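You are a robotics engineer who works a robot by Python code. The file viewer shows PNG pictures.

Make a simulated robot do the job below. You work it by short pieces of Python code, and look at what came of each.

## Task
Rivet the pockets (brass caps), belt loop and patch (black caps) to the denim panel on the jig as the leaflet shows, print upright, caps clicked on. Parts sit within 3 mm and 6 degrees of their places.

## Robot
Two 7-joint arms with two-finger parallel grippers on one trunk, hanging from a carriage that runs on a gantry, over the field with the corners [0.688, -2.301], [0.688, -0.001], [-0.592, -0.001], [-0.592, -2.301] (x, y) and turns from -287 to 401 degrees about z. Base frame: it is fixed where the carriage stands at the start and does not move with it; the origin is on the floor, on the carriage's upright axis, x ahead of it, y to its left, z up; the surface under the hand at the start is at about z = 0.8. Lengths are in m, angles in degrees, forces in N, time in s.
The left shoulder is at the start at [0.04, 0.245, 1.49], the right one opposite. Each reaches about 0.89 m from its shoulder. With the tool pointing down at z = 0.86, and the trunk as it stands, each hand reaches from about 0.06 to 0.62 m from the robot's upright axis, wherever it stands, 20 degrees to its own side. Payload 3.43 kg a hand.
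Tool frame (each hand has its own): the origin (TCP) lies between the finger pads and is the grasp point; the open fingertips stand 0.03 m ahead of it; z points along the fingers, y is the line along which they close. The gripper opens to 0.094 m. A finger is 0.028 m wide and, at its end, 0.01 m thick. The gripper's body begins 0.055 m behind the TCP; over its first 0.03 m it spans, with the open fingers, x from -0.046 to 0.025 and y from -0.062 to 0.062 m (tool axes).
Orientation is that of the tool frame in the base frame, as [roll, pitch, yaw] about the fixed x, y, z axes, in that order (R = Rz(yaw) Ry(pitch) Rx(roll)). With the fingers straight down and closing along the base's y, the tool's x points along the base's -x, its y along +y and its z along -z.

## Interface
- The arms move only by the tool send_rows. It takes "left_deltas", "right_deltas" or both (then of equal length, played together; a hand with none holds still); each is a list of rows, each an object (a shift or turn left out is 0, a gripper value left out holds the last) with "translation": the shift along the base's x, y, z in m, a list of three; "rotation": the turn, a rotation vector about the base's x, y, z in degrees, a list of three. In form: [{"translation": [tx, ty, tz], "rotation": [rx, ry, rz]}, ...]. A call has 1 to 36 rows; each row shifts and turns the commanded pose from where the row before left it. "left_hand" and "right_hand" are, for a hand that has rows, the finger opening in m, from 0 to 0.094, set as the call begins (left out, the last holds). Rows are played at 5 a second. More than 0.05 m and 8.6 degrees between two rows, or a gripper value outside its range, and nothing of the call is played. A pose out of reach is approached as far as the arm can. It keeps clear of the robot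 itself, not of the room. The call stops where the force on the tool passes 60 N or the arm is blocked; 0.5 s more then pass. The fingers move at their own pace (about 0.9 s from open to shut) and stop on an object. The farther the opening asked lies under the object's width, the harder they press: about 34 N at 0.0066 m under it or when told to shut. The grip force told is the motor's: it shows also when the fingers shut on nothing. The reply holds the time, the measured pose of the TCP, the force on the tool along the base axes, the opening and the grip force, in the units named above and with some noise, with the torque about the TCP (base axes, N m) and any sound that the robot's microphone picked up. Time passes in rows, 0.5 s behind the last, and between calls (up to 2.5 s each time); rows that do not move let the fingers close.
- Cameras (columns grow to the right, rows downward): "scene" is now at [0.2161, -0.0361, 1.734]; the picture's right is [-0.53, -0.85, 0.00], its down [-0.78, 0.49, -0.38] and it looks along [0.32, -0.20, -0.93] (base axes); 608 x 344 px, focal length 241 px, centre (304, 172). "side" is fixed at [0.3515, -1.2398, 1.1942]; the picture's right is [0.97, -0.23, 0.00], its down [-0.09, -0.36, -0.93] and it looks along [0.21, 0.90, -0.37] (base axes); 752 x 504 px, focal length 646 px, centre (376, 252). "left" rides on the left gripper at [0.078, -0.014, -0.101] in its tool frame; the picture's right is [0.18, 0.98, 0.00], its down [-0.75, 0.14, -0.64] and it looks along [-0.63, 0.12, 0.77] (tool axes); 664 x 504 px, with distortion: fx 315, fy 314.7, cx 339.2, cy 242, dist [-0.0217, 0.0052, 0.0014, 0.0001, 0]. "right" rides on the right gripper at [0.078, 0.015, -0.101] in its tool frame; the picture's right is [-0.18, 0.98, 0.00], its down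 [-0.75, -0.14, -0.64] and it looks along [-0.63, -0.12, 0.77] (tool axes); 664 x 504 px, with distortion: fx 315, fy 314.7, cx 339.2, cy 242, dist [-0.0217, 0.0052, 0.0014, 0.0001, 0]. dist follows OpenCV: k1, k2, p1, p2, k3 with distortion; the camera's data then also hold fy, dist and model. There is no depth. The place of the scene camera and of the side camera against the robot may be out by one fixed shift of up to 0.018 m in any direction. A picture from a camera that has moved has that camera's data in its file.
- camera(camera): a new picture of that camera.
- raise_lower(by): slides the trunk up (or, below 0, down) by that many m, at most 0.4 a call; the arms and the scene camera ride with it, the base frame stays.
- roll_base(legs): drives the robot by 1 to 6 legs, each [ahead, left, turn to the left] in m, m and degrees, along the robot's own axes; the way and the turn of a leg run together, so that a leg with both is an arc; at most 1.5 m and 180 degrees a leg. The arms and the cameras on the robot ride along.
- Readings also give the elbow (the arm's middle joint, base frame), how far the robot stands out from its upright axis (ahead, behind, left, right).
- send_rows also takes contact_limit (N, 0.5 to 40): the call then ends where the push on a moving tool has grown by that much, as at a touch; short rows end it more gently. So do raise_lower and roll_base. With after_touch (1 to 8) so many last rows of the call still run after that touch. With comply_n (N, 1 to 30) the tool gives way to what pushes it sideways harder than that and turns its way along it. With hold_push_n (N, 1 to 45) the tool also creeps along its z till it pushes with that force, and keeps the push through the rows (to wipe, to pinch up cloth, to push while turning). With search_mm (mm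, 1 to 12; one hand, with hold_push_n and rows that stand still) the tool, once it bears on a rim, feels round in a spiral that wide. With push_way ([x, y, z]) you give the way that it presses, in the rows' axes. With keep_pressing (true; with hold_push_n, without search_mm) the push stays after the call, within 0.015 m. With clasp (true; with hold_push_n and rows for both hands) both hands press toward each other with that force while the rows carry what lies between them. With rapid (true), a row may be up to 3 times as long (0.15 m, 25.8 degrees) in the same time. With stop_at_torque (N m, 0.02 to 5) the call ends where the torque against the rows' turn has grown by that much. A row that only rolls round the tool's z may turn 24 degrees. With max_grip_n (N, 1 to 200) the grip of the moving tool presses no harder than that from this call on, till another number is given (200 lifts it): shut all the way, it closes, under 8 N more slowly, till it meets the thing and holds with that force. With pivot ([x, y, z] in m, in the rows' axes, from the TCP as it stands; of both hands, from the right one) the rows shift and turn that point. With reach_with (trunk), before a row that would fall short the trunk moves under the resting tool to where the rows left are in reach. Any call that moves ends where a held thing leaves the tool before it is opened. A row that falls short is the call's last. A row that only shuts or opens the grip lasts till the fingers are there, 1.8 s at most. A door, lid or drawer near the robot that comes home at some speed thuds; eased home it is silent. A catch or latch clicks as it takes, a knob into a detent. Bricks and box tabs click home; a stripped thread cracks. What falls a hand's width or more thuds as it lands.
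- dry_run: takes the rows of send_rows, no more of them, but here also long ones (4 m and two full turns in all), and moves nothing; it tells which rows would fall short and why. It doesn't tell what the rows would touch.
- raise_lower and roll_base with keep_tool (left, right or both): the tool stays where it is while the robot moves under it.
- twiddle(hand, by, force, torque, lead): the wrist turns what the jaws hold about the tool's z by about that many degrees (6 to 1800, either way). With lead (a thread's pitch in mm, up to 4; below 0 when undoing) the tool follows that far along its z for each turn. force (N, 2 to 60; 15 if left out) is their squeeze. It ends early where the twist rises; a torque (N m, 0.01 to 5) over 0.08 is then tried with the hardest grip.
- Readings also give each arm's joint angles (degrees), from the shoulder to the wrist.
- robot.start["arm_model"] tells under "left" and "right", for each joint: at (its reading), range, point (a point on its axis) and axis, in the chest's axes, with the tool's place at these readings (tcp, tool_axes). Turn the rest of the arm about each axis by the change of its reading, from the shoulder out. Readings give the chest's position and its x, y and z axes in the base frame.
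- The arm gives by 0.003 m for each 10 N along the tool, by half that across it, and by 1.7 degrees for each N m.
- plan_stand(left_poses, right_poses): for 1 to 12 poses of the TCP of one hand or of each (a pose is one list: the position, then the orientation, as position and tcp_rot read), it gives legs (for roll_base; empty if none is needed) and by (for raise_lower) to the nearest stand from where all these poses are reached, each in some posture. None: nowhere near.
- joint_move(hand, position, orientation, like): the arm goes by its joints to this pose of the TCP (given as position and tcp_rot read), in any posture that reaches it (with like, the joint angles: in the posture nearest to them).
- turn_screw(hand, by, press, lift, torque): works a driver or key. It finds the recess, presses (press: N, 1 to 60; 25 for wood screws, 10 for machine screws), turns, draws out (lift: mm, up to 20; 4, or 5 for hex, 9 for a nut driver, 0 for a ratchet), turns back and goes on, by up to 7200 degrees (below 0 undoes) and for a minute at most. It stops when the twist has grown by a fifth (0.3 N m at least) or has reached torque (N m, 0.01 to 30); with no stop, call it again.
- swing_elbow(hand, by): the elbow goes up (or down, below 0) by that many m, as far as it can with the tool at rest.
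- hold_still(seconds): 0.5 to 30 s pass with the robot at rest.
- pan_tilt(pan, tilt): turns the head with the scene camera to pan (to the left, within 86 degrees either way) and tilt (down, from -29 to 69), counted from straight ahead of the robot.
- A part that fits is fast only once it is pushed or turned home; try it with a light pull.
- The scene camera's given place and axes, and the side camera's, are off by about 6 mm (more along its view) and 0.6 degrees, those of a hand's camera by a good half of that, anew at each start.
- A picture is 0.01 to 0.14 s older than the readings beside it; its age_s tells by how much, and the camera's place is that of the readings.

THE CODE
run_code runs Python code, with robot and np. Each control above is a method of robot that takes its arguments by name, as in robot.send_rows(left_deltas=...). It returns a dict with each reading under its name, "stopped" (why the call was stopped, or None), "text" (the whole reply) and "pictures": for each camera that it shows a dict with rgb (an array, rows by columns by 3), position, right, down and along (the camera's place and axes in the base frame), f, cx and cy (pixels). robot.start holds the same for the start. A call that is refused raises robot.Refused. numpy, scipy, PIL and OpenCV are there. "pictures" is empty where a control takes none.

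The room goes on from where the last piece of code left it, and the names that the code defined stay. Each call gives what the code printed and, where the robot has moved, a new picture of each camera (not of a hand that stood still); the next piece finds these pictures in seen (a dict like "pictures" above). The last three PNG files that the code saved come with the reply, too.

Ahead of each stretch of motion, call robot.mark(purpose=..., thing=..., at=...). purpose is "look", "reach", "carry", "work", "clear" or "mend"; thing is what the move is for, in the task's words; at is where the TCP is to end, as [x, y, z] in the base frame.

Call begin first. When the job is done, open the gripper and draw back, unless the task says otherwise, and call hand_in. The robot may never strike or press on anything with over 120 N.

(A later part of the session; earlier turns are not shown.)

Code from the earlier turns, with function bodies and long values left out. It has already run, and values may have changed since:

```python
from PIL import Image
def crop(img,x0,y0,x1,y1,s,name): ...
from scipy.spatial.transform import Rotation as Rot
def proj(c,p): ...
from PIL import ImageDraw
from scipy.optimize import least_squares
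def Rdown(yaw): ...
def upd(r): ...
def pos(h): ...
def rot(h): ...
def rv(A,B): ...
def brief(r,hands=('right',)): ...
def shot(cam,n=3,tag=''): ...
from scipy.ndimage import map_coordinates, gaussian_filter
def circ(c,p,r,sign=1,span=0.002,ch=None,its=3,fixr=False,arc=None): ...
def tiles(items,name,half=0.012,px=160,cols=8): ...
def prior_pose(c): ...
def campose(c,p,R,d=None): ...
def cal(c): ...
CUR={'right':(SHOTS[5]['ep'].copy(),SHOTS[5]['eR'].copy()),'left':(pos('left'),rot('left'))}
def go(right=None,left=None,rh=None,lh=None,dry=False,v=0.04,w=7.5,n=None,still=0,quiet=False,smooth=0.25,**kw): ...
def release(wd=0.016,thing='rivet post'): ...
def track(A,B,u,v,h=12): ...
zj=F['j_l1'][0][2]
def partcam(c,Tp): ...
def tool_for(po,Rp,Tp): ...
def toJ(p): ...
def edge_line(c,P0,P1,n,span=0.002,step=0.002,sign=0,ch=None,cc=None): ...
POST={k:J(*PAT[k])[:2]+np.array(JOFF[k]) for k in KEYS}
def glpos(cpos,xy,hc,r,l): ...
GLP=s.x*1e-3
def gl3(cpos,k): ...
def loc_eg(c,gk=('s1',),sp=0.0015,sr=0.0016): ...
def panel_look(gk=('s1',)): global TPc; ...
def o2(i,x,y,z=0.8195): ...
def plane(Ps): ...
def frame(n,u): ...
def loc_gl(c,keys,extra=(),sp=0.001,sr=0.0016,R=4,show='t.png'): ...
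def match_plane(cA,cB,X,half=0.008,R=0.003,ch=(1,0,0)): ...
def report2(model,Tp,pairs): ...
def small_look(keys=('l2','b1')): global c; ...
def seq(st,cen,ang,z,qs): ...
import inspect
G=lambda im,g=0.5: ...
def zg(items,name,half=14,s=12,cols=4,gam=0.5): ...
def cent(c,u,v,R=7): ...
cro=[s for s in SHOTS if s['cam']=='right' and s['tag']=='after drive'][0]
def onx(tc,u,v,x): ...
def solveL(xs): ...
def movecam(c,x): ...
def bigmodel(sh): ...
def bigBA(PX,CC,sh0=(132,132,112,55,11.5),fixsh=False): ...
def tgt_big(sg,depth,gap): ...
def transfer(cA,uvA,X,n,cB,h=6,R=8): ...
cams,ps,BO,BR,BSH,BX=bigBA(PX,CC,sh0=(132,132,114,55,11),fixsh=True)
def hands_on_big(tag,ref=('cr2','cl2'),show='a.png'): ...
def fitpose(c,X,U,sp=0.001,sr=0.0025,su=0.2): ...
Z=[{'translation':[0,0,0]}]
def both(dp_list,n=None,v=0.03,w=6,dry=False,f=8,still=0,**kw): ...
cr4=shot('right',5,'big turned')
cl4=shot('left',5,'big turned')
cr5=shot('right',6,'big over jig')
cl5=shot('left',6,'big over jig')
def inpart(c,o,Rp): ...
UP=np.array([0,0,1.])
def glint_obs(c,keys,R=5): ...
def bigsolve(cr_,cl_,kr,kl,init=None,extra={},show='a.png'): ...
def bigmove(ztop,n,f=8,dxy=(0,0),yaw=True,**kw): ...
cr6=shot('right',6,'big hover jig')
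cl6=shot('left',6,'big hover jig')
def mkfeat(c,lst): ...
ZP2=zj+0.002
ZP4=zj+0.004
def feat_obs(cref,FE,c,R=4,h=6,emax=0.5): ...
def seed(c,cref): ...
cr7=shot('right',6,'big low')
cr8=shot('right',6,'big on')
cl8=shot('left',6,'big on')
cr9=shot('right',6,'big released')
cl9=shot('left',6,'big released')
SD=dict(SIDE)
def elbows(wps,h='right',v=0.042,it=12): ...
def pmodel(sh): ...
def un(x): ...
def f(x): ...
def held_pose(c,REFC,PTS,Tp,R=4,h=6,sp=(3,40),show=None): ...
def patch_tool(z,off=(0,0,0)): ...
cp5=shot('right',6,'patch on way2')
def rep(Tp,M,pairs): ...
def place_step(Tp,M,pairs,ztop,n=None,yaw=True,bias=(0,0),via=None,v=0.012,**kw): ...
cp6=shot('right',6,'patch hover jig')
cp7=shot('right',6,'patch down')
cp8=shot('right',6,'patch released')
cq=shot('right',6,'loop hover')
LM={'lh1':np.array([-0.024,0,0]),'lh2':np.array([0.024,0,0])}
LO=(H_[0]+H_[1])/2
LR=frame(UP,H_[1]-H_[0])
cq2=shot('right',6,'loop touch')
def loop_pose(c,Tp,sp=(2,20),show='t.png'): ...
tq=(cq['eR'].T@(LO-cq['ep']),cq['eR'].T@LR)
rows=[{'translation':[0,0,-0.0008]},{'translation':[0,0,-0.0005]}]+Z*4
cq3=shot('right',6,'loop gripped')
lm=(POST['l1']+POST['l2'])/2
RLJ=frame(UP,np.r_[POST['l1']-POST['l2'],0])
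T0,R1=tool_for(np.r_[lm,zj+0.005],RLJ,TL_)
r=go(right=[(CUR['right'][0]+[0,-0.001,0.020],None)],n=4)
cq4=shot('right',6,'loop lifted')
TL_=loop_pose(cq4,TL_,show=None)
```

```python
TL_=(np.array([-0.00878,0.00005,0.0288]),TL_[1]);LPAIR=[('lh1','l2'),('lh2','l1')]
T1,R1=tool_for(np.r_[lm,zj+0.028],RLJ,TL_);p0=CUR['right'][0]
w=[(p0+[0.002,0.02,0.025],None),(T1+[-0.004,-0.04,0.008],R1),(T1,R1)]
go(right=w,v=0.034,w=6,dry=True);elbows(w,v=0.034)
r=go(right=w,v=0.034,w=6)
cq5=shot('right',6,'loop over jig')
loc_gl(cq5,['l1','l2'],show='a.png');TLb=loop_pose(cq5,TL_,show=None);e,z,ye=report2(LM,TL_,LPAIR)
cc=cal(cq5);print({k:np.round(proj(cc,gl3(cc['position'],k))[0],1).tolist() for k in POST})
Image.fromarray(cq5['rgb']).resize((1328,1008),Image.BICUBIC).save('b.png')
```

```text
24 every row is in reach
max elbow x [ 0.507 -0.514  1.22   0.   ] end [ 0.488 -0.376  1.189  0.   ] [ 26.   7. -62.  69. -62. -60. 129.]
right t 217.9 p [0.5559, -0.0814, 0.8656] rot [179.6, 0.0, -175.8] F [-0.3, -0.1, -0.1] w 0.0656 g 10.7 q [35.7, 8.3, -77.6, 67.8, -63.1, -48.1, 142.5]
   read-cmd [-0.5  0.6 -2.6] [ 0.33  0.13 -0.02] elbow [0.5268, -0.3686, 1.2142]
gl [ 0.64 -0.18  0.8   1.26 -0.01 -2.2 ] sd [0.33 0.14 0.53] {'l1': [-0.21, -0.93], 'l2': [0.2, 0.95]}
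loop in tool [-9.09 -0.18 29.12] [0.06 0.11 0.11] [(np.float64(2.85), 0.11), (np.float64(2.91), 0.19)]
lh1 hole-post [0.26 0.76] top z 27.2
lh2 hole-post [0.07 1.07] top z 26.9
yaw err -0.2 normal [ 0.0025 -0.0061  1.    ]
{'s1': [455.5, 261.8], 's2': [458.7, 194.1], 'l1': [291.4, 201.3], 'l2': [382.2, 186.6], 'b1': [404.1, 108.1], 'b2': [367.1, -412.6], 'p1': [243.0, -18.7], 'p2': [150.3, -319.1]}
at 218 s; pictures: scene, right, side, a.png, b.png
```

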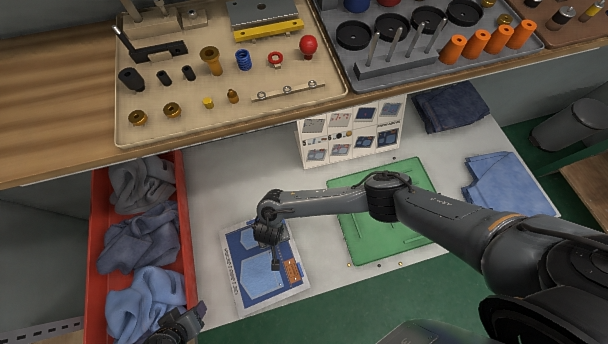

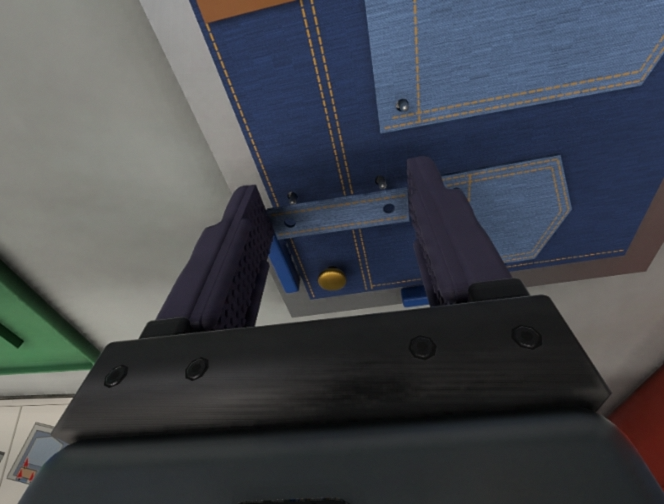

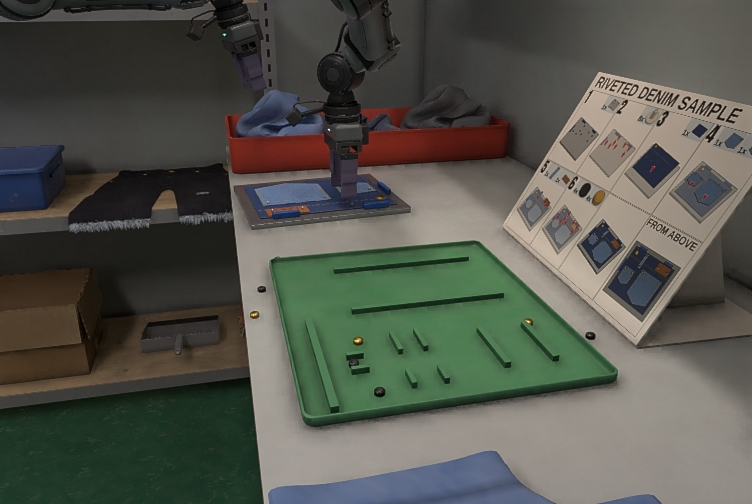

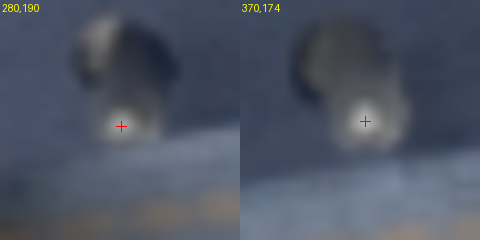

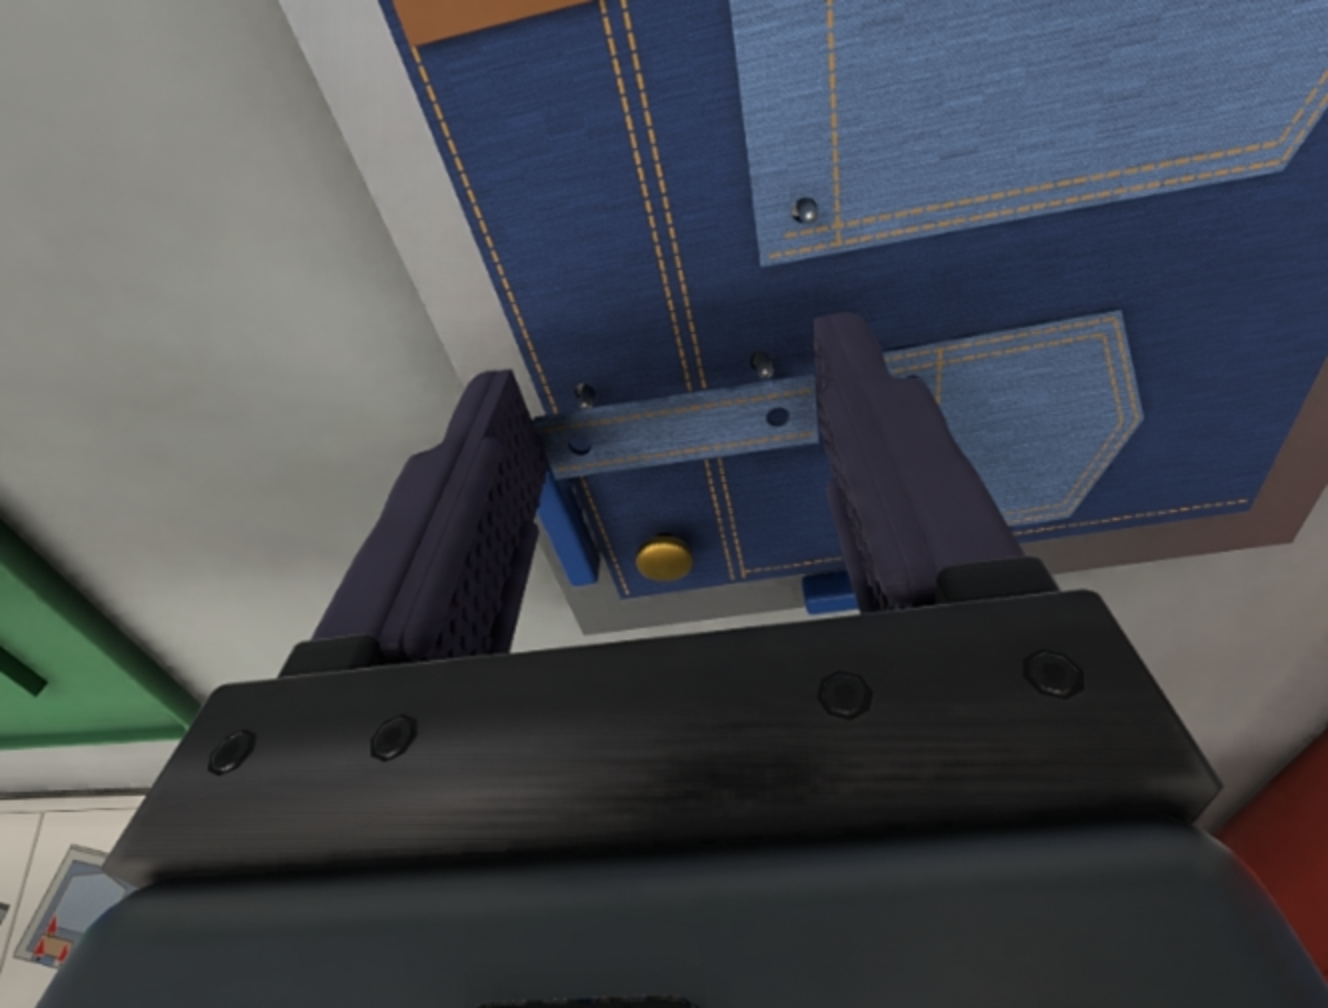

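```python
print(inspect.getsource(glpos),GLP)
seed(cr9,cr8);seed(cl9,cl8);seed(cp8,cp7)
GS_=[(cr5,['s2','l1','l2','b1']),(cr6,['s2','l1','l2','b1','p1']),(cr7,['s2','l1','l2','p1']),(cr9,['s2','l1','l2','b1','p1']),(cl5,['b2','p2']),(cl6,['b2','p2']),(cl9,['b2','p2']),(cp5,['p1','b1','l2','s2']),(cp6,['b1','s2','l1']),(cq5,['l1','l2','b1'])]
GO=[(c,glint_obs(c,ks,3)) for c,ks in GS_]
zg([(c['rgb'],*uv) for c,g in GO for k,uv in g],'a.png',half=8,s=8,cols=11)
KS=list(POST)
def postBA(GO,sp=0.5,fitg=False):
    P0=[prior_pose(c) for c,g in GO]
    def un(x):
        x=x*1e-3;Q={k:POST[k]+x[2*i:2*i+2] for i,k in enumerate(KS)};return Q,[(p+x[17+6*j:20+6*j],Rot.from_rotvec(x[20+6*j:23+6*j]).as_matrix()@R) for j,(p,R) in enumerate(P0)],x[16]
    def f(x):
        Q,ps,dz=un(x);e=[x[:16]/sp,[x[16]/0.5]]
        for j,(c,g) in enumerate(GO):
            k=campose(c,*ps[j]);e+=[x[17+6*j:20+6*j]/1.0,x[20+6*j:23+6*j]/1.8]+[(proj(k,glpos(k['position'],Q[kk],GLP[0],GLP[1],GLP[2:4])+[0,0,dz])[0]-uv)/0.25 for kk,uv in g]
        return np.concatenate(e)
    s=least_squares(f,np.zeros(17+6*len(GO))+0.01,loss='soft_l1',f_scale=2);Q,ps,dz=un(s.x)
    print({k:np.round((Q[k]-POST[k])*1e3,2).tolist() for k in KS},'dz',dz,'cost',s.cost)
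    for j,(c,g) in enumerate(GO):
        k=campose(c,*ps[j]);print(c['tag'],np.round(s.x[17+6*j:23+6*j],1),{kk:np.round(proj(k,glpos(k['position'],Q[kk],GLP[0],GLP[1],GLP[2:4])+[0,0,dz])[0]-uv,1).tolist() for kk,uv in g})
    return Q,ps
Q,ps_=postBA(GO);print({k:np.round(toJ(np.r_[Q[k],zj])[:2]*1e3,2).tolist() for k in KS})
```

```text
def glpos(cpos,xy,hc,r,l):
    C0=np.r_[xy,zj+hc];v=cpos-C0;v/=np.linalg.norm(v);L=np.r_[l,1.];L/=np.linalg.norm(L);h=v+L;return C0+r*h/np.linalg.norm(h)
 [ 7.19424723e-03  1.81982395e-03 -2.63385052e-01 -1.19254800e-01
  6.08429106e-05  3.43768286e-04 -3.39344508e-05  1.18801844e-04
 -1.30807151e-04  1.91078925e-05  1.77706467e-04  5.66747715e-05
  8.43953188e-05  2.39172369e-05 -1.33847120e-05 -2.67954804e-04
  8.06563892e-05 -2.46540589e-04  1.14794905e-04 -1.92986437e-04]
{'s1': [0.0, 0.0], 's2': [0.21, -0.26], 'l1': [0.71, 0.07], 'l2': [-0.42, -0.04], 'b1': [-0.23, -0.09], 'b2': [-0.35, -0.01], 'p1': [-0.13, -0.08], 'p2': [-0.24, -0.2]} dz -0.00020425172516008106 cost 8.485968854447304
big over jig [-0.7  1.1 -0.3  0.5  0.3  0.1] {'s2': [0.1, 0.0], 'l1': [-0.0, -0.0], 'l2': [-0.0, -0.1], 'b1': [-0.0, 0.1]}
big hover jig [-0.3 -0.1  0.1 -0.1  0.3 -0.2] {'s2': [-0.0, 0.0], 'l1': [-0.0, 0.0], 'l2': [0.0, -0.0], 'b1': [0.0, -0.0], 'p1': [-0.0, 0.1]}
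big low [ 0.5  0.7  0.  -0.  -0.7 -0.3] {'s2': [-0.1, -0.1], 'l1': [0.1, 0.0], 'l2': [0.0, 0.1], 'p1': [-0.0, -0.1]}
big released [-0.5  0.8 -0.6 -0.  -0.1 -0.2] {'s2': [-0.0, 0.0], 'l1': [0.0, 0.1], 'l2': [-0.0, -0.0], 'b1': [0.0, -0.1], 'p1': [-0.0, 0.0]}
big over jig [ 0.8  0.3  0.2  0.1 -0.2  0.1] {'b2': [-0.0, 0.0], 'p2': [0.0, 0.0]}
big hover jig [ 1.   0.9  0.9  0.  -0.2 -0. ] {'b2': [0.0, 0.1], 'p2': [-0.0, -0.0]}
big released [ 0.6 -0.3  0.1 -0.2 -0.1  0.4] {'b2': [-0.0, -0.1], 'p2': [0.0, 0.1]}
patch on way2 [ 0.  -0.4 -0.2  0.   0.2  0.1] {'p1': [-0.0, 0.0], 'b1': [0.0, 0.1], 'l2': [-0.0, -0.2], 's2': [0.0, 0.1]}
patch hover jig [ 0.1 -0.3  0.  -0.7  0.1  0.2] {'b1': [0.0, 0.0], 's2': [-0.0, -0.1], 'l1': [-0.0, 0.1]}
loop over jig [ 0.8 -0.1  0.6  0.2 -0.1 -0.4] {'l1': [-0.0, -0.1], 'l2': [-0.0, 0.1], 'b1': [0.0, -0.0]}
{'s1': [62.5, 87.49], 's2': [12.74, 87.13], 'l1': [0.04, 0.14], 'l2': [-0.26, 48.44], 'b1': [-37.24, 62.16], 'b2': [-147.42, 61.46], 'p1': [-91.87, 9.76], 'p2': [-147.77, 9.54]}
at 218 s; pictures: a.png
```

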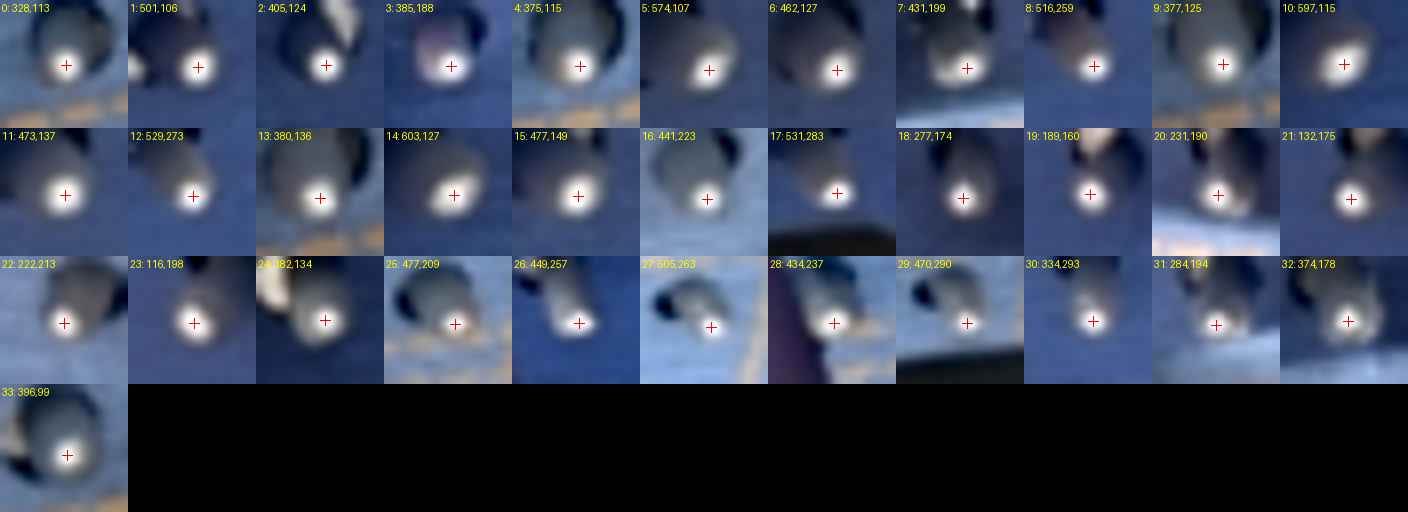

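```python
POST.update(Q);GLP[0]-=0.0002
for (c,g),p_ in zip(GO,ps_):c['ep'],c['eR']=p_
CUR['right']=ps_[-1]
e,z,ye=report2(LM,TL_,LPAIR)
FQ5=mkfeat(cq5,[(419,119,ZP4),(640,82,ZP4),(556,160,ZP4),(566,208,ZP4),(470,178,ZP4),(533,253,ZP4),(388,126,ZP4),(208,22,ZP4),(368,287,ZP2),(312,296,ZP2)])
r=place_step(TL_,LM,LPAIR,0.0145,n=5)
cq6=shot('right',6,'loop low');seed(cq6,cq5);ex=feat_obs(cq5,FQ5,cq6,R=3);print(len(ex))
loc_gl(cq6,['b1'],extra=ex,show='a.png');print([np.round(proj(cal(cq6),X)[0]-uv,1).tolist() for X,uv in ex]);e,z,ye=report2(LM,TL_,LPAIR)
crop(G(cq6['rgb'],0.6),220,130,460,270,5.5,'b.png')
```

```text
lh1 hole-post [0.77 0.88] top z 27.0
lh2 hole-post [-0.47  1.09] top z 26.7
yaw err -1.45 normal [ 0.0024 -0.005   1.    ]
move [ -0.13  -1.2  -12.33] 1.45
right t 219.1 p [0.5562, -0.0824, 0.8541] rot [179.6, 0.0, -174.5] F [1.0, -0.3, 0.1] w 0.0656 g 10.9 q [35.6, 7.9, -79.0, 65.5, -60.3, -47.0, 139.1]
   read-cmd [-0.4 -0.  -0.6] [ 0.04 -0.   -0.08] elbow [0.5239, -0.3648, 1.2135]
8
gl [ 0.97 -0.5  -0.19 -0.42  0.51 -0.07] sd [0.05 0.06 0.09] {'b1': [-0.16, 0.18]}
[[0.0, -0.1], [0.0, 0.0], [-0.1, 0.1], [0.0, -0.1], [0.1, 0.0], [-0.0, 0.0], [-0.1, -0.1], [-0.0, 0.0]]
lh1 hole-post [ 0.36 -0.24] top z 14.8
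lh2 hole-post [0.22 0.06] top z 14.6
yaw err -0.13 normal [ 0.0028 -0.0042  1.    ]
at 219 s; pictures: scene, right, side, a.png, b.png
```

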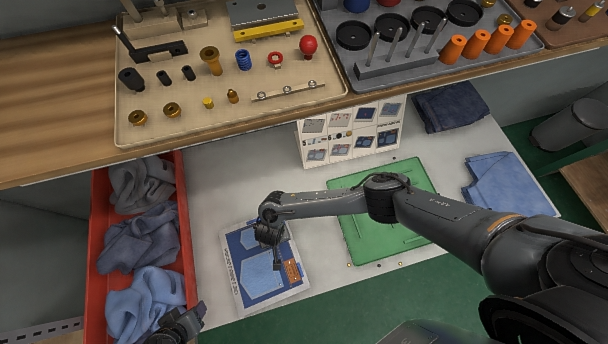

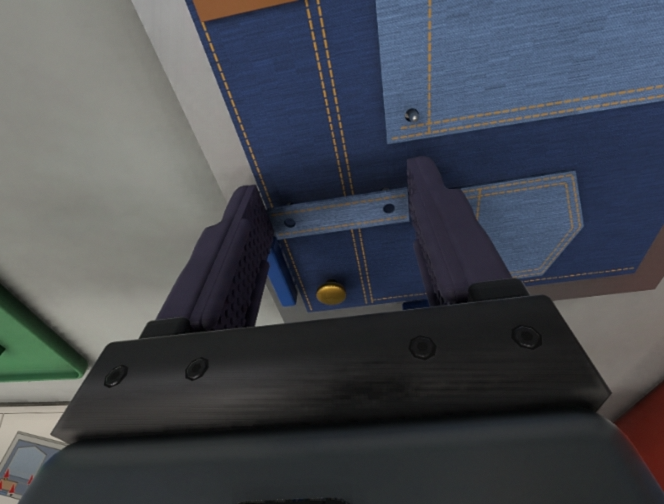

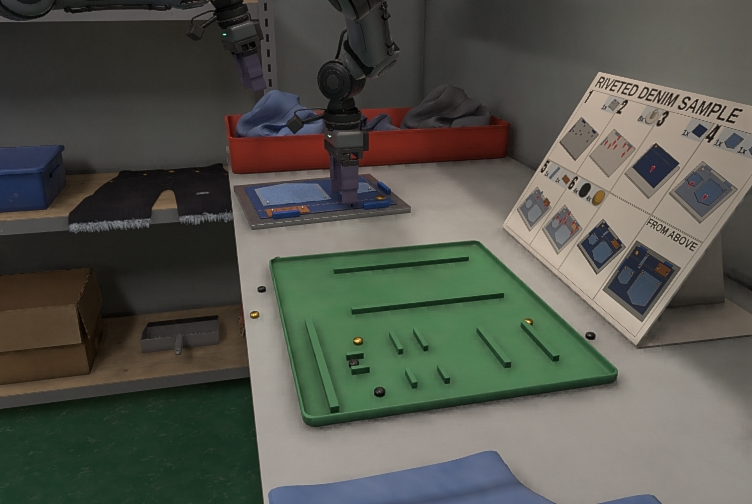

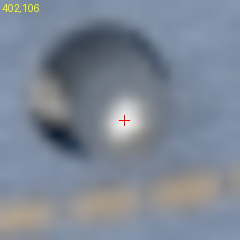

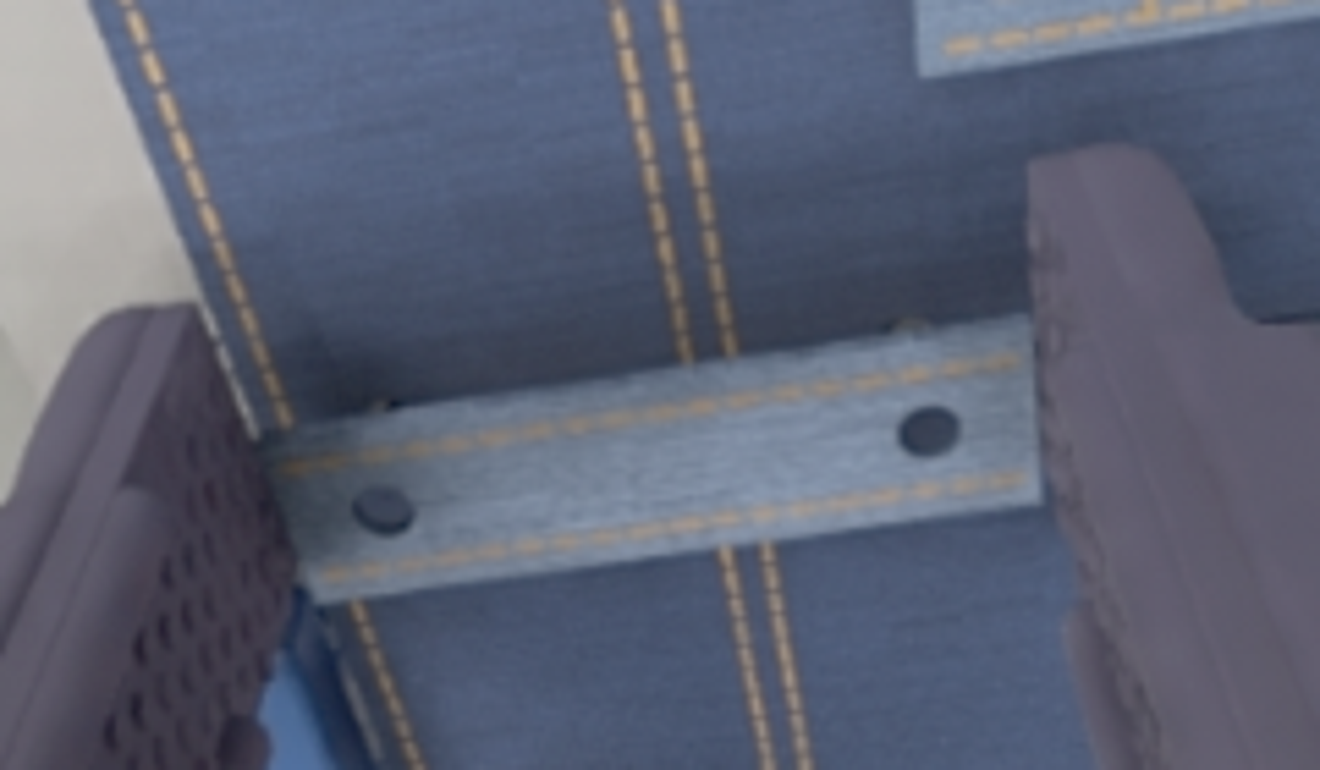

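```python
r=go(right=[(CUR['right'][0]+[0,0,-0.0092],None)],n=6,contact_limit=4)
cq7=shot('right',6,'loop down');seed(cq7,cq6);ex=feat_obs(cq5,FQ5,cq7,R=3);print(len(ex))
loc_gl(cq7,['b1','l1','l2'],extra=ex,show='a.png');e,z,ye=report2(LM,TL_,LPAIR)
crop(G(cq7['rgb'],0.6),220,130,460,270,5.5,'b.png')
```

```text
right t 220.6 p [0.5563, -0.0816, 0.845] rot [179.6, 0.0, -174.6] F [0.2, 0.2, 0.7] w 0.0656 g 10.9 q [35.3, 7.2, -79.7, 63.5, -58.3, -46.3, 137.4]
   read-cmd [-0.6  0.8 -0.7] [ 0.09 -0.02 -0.05] elbow [0.5248, -0.3617, 1.2129]
6
gl [-0.57 -0.4   0.23 -0.45  0.66 -0.01] sd [0.05 0.05 0.09] {'b1': [0.09, 0.16], 'l1': [-0.24, -0.36], 'l2': [0.29, -0.06]}
lh1 hole-post [-0.53  0.58] top z 5.8
lh2 hole-post [-0.69  0.87] top z 5.6
yaw err -0.16 normal [ 0.0035 -0.004   1.    ]
at 221 s; pictures: scene, right, side, a.png, b.png
```

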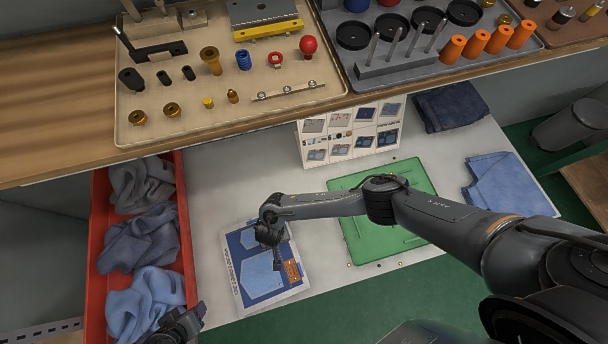

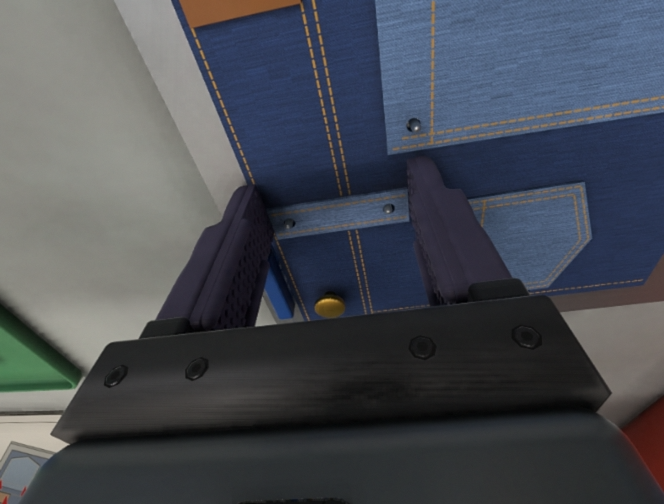

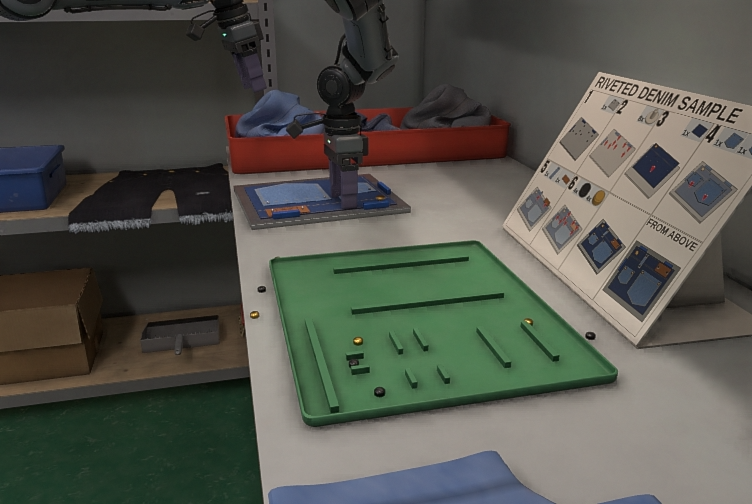

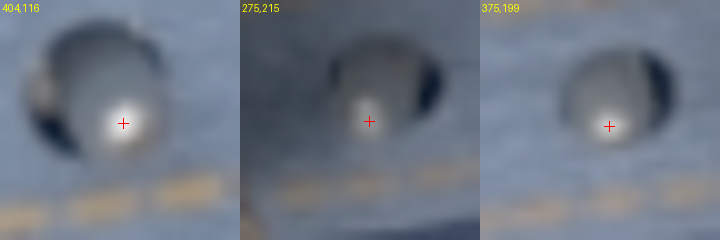

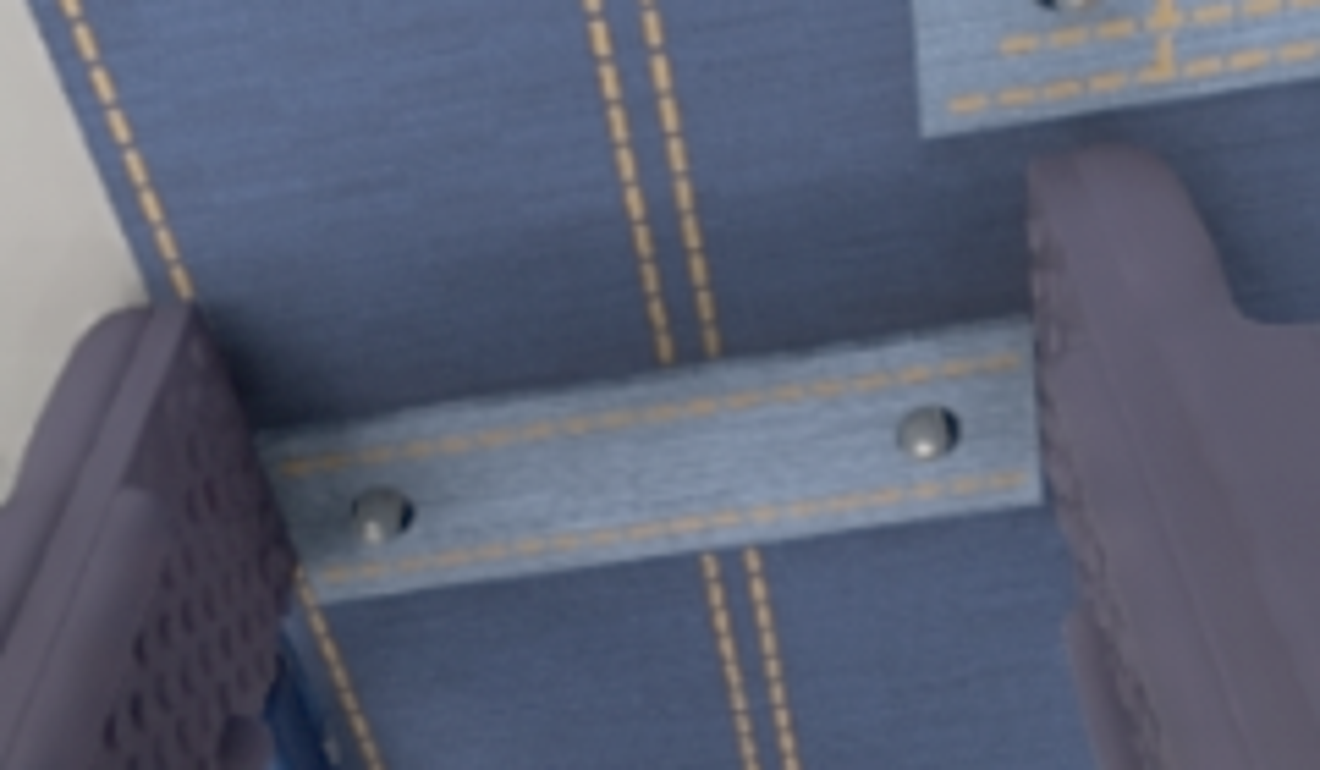

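```python
release(0.073,'belt loop')
cq8=shot('right',6,'loop released');crop(G(cq8['rgb'],0.6),220,130,460,270,5.5,'a.png')
cs=shot('side',12,'caps');SD['rgb']=cs['rgb']
CAP={'B1':(0.408,-0.308,0.7998),'B2':(0.361,-0.4855,0.7998),'B3':(0.476,-0.590,0.8038),'B4':(0.692,-0.594,0.8038),'K1':(0.3755,-0.4105,0.7998),'K2':(0.4615,-0.6385,0.8038),'K3':(0.477,-0.697,0.8038),'K4':(0.752,-0.6355,0.7998)}
its=[(cs['rgb'],*proj(SD,np.array(p)+[0,0,0.003])[0],[]) for p in CAP.values()]
zg(its,'b.png',half=12,s=14,cols=4)
crop(cs['rgb'],510,150,720,330,6.5,'c.png')
```

```text
open 0.0736 None
at 222 s; pictures: scene, right, side, a.png, b.png, c.png
```

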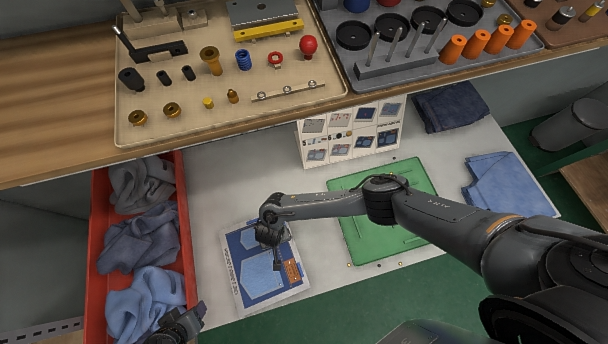

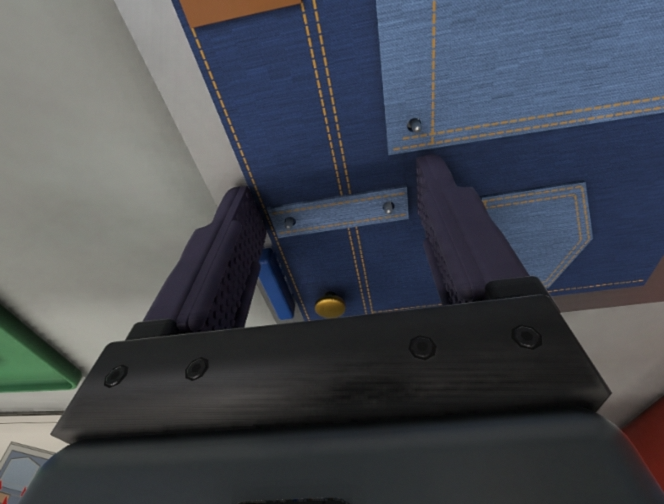

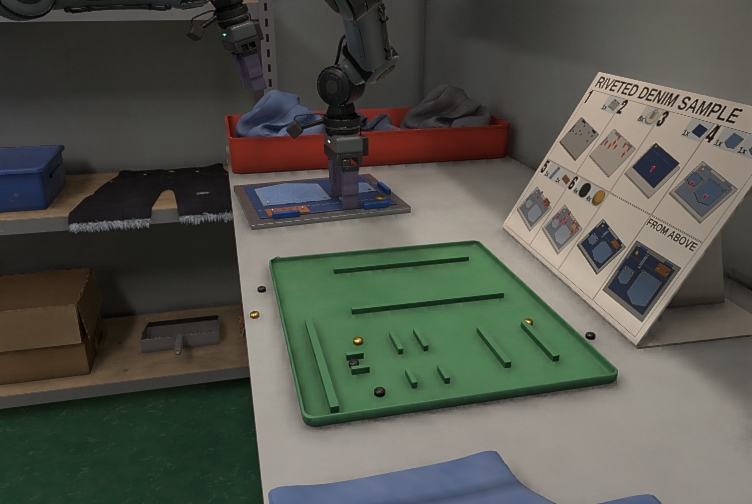

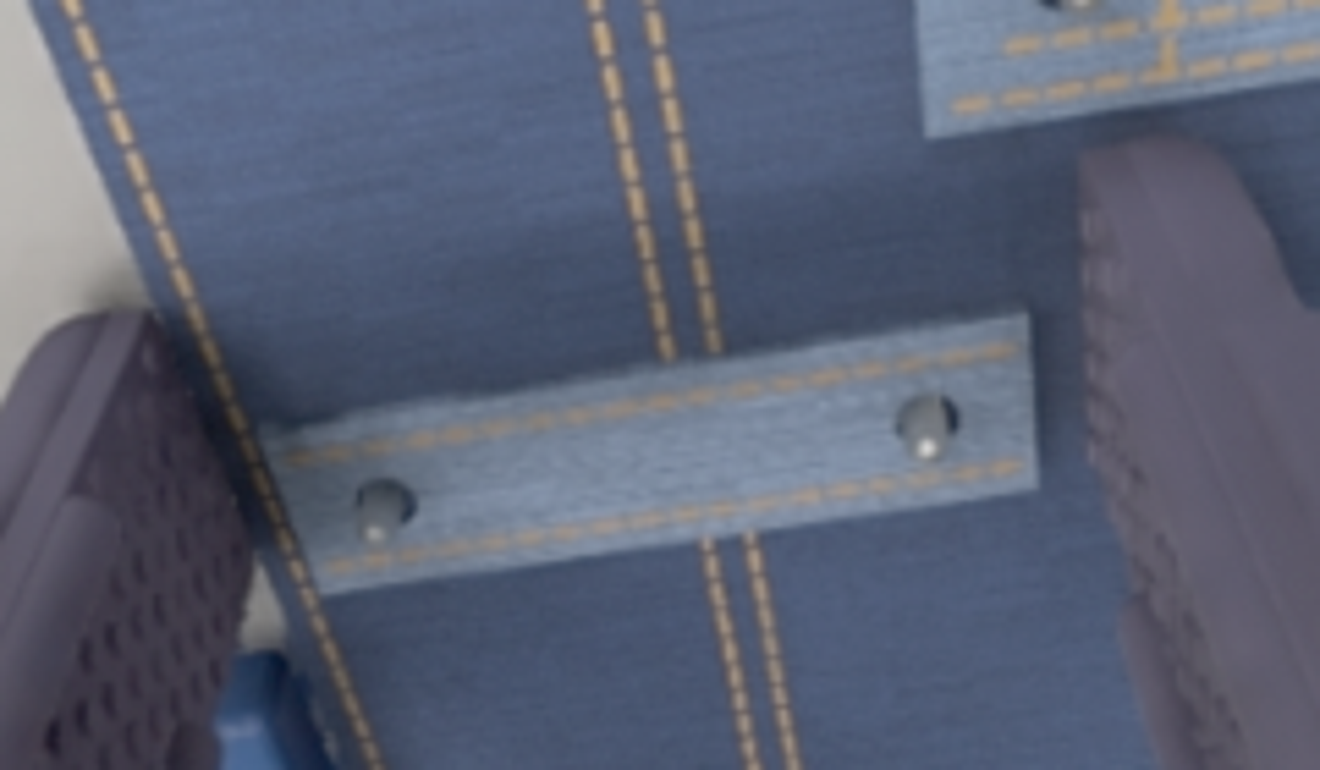

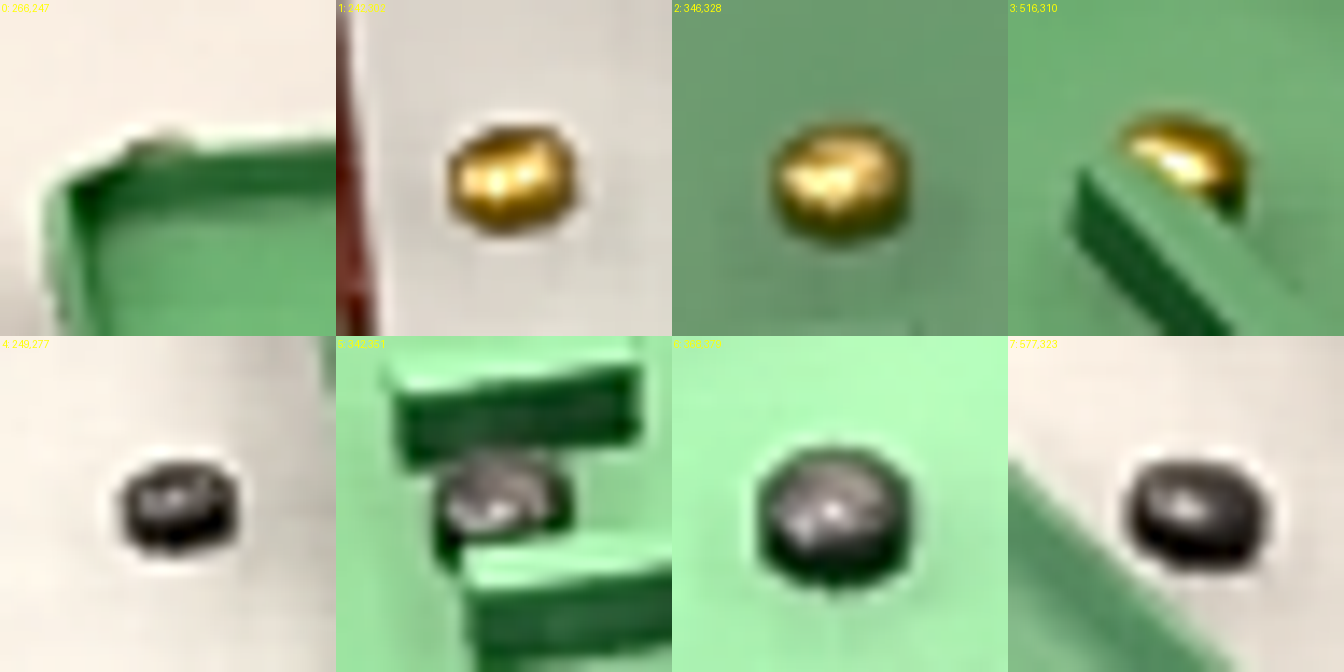

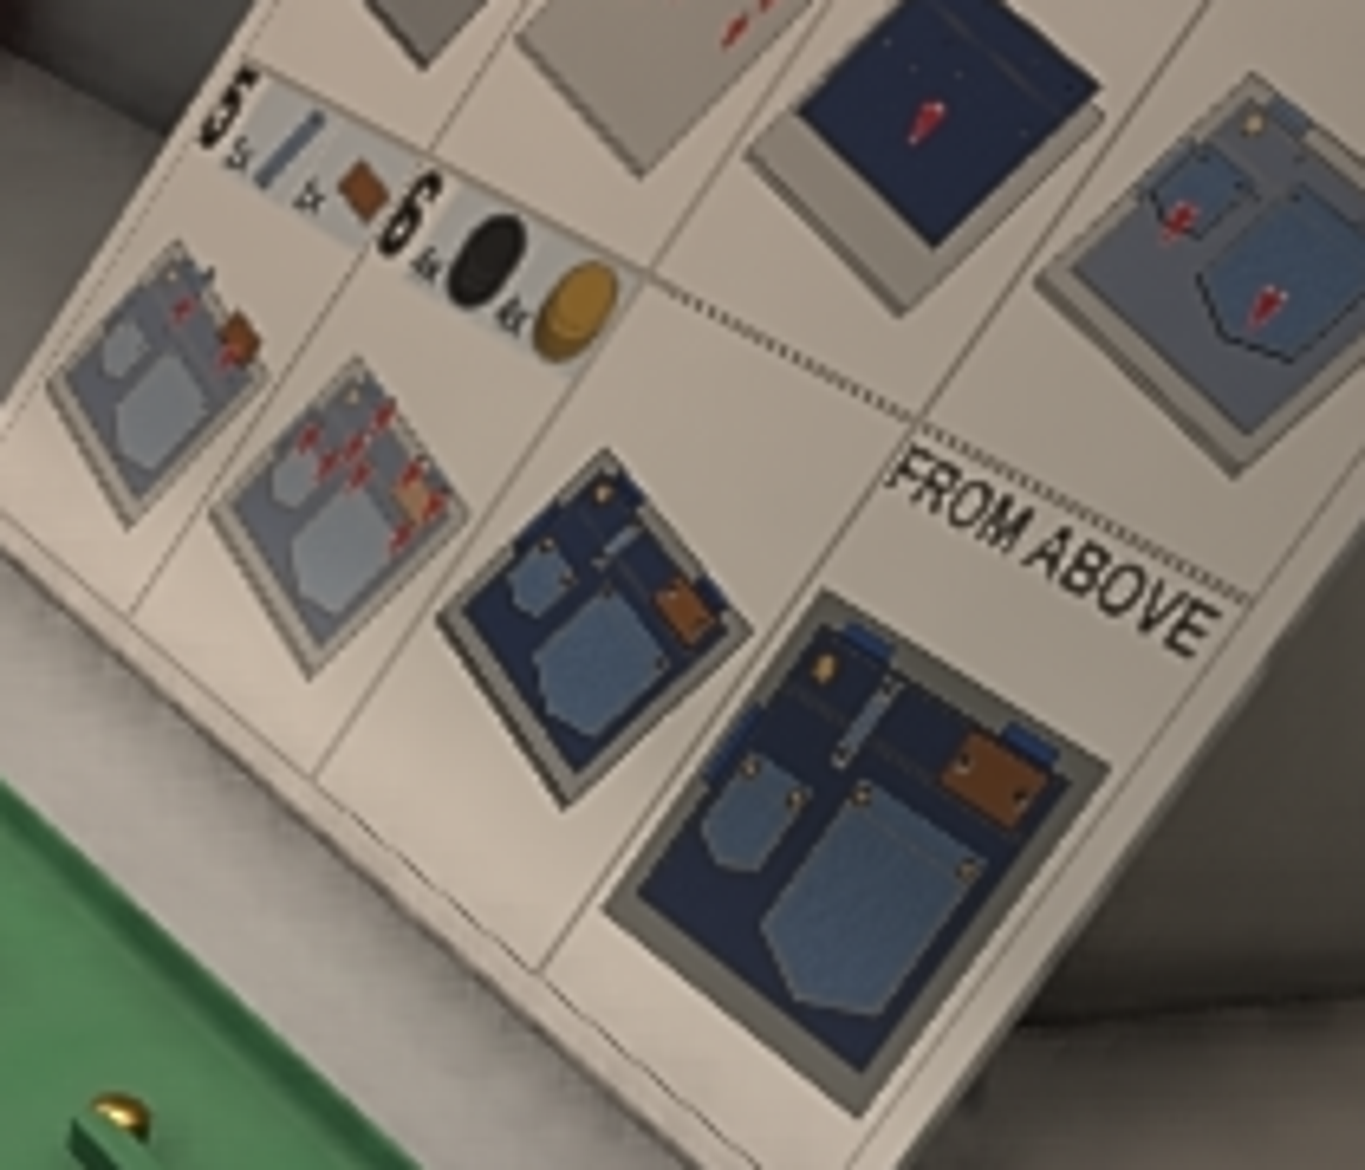

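```python
from scipy.spatial import ConvexHull
CSH=np.array([0.006,0.004,0.0062])
def cap_pts(sh):
    R_,h1,H=sh;th=np.radians(np.arange(0,360,5.));rz=[(R_,0),(R_,h1)]+[(R_*np.cos(a),h1+(H-h1)*np.sin(a)) for a in np.radians([15,30,45,60,75])]
    return np.vstack([np.stack([r*np.cos(th),r*np.sin(th),0*th+z],-1) for r,z in rz])
ANG=np.radians(np.arange(0,360,7.5));NRM=np.stack([np.cos(ANG),np.sin(ANG)],-1)
def cap_sil(cc,p,sh=None,Rc=None):
    P_=cap_pts(CSH if sh is None else sh);P_=P_ if Rc is None else P_@Rc.T
    uv=proj(cc,np.array(p)+P_);S_=uv@NRM.T;w=np.exp((S_-S_.max(0))/0.03);return (w.T@uv)/w.sum(0)[:,None],S_.max(0)
def cap_edges(cc,p,span=2.5,sh=None,Rc=None,mask=None):
    q,s0=cap_sil(cc,p,sh,Rc);rr=np.arange(-span,span+0.01,0.1);img=cc['rgb'].astype(np.float32)**0.5;Tn=NRM@np.array([[0,1],[-1,0]])
    I=0
    for o in(-0.7,0,0.7):
        P_=q[:,None,:]+NRM[:,None,:]*rr[None,:,None]+Tn[:,None,:]*o
        I=I+np.stack([map_coordinates(img[...,k],[P_[...,1],P_[...,0]],order=3,mode='nearest') for k in range(3)],-1)
    Gd=np.linalg.norm(np.gradient(gaussian_filter(I,(0,3,0),mode='nearest'),axis=1),axis=2);k=Gd.argmax(1);w=Gd.max(1);w=np.minimum(w/np.median(w),1.0)*((k>1)&(k<len(rr)-2))
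    if mask is not None:w=w*mask(q)
    return (q*NRM).sum(1)+rr[k],w
def cap_fit(cc,p,span=3,free=2,sh=None,Rc=None,mask=None):
    p=np.array(p,float)
    for sp in(span,min(span,2),1.3):
        s_,w=cap_edges(cc,p,sp,sh,Rc,mask);p0=p.copy()
        s=least_squares(lambda x:w*(cap_sil(cc,p0+np.r_[x,np.zeros(3-free)]*1e-3,sh,Rc)[1]-s_),np.zeros(free)+0.01,loss='cauchy',f_scale=0.3,diff_step=None,x_scale=1);p=p0+np.r_[s.x,np.zeros(3-free)]*1e-3
    return p,float(np.median(abs(s.fun[w>0]))),(s_,w)
def cap_show(items,name,half=20,s=7,cols=5):
    n=len(items);W=2*half*s;I=Image.new('RGB',(W*min(n,cols),W*((n+cols-1)//cols)));D=ImageDraw.Draw(I)
    for i,(cc,p,t,*Rc) in enumerate(items):
        q,_=cap_sil(cc,p,Rc=Rc[0] if Rc else None);u0,v0=(np.round(q.mean(0))-half).astype(int)
        x,y=(i%cols)*W,(i//cols)*W;I.paste(Image.fromarray(G(cc['rgb'],0.6)).crop((u0,v0,u0+2*half,v0+2*half)).resize((W,W),Image.BICUBIC),(x,y));D.text((x+2,y+2),t,fill=(255,255,0))
        for a,b in q:D.ellipse([x+(a-u0+0.5)*s-1,y+(b-v0+0.5)*s-1,x+(a-u0+0.5)*s+1,y+(b-v0+0.5)*s+1],fill=(255,0,0))
    I.save(name)
V_=[(cams['cl'],'B3'),(cams['cl2'],'B3'),(cams['cl'],'K3'),(cams['cl2'],'K2'),(cams['cl2'],'B4'),(cams['cl'],'K4'),(cal(cq),'K3'),(cal(cq2),'K3'),(cal(cl4),'B2'),(cal(cl4),'K1'),(cal(cl4),'B1'),(cal(cr4),'K3'),(cal(cro),'B3'),(cal(cro),'B4'),(cams['cr'],'K3')]
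out=[]
for cc,k in V_:
    p,e,ob=cap_fit(cc,CAP[k],span=5);out.append((cc,p,f'{k} {e:.2f}'));print(k,np.round(p,4),round(e,2))
cap_show(out,'a.png')
```

```text
B3 [ 0.4763 -0.5899  0.8038] 0.22
B3 [ 0.4764 -0.5898  0.8038] 0.22
K3 [ 0.4763 -0.6969  0.8038] 0.37
K2 [ 0.4614 -0.6379  0.8038] 0.51
B4 [ 0.6924 -0.5941  0.8038] 0.44
K4 [ 0.7523 -0.6359  0.7998] 0.29
K3 [ 0.477  -0.6967  0.8038] 0.37
K3 [ 0.4765 -0.6976  0.8038] 0.38
B2 [ 0.3605 -0.4858  0.7998] 0.29
K1 [ 0.375  -0.4107  0.7998] 0.44
B1 [ 0.4064 -0.3087  0.7998] 0.1
K3 [ 0.4763 -0.6981  0.8038] 0.3
B3 [ 0.4761 -0.5902  0.8038] 0.19
B4 [ 0.6924 -0.5935  0.8038] 0.39
K3 [ 0.4767 -0.6967  0.8038] 0.32
at 222 s; pictures: a.png
```

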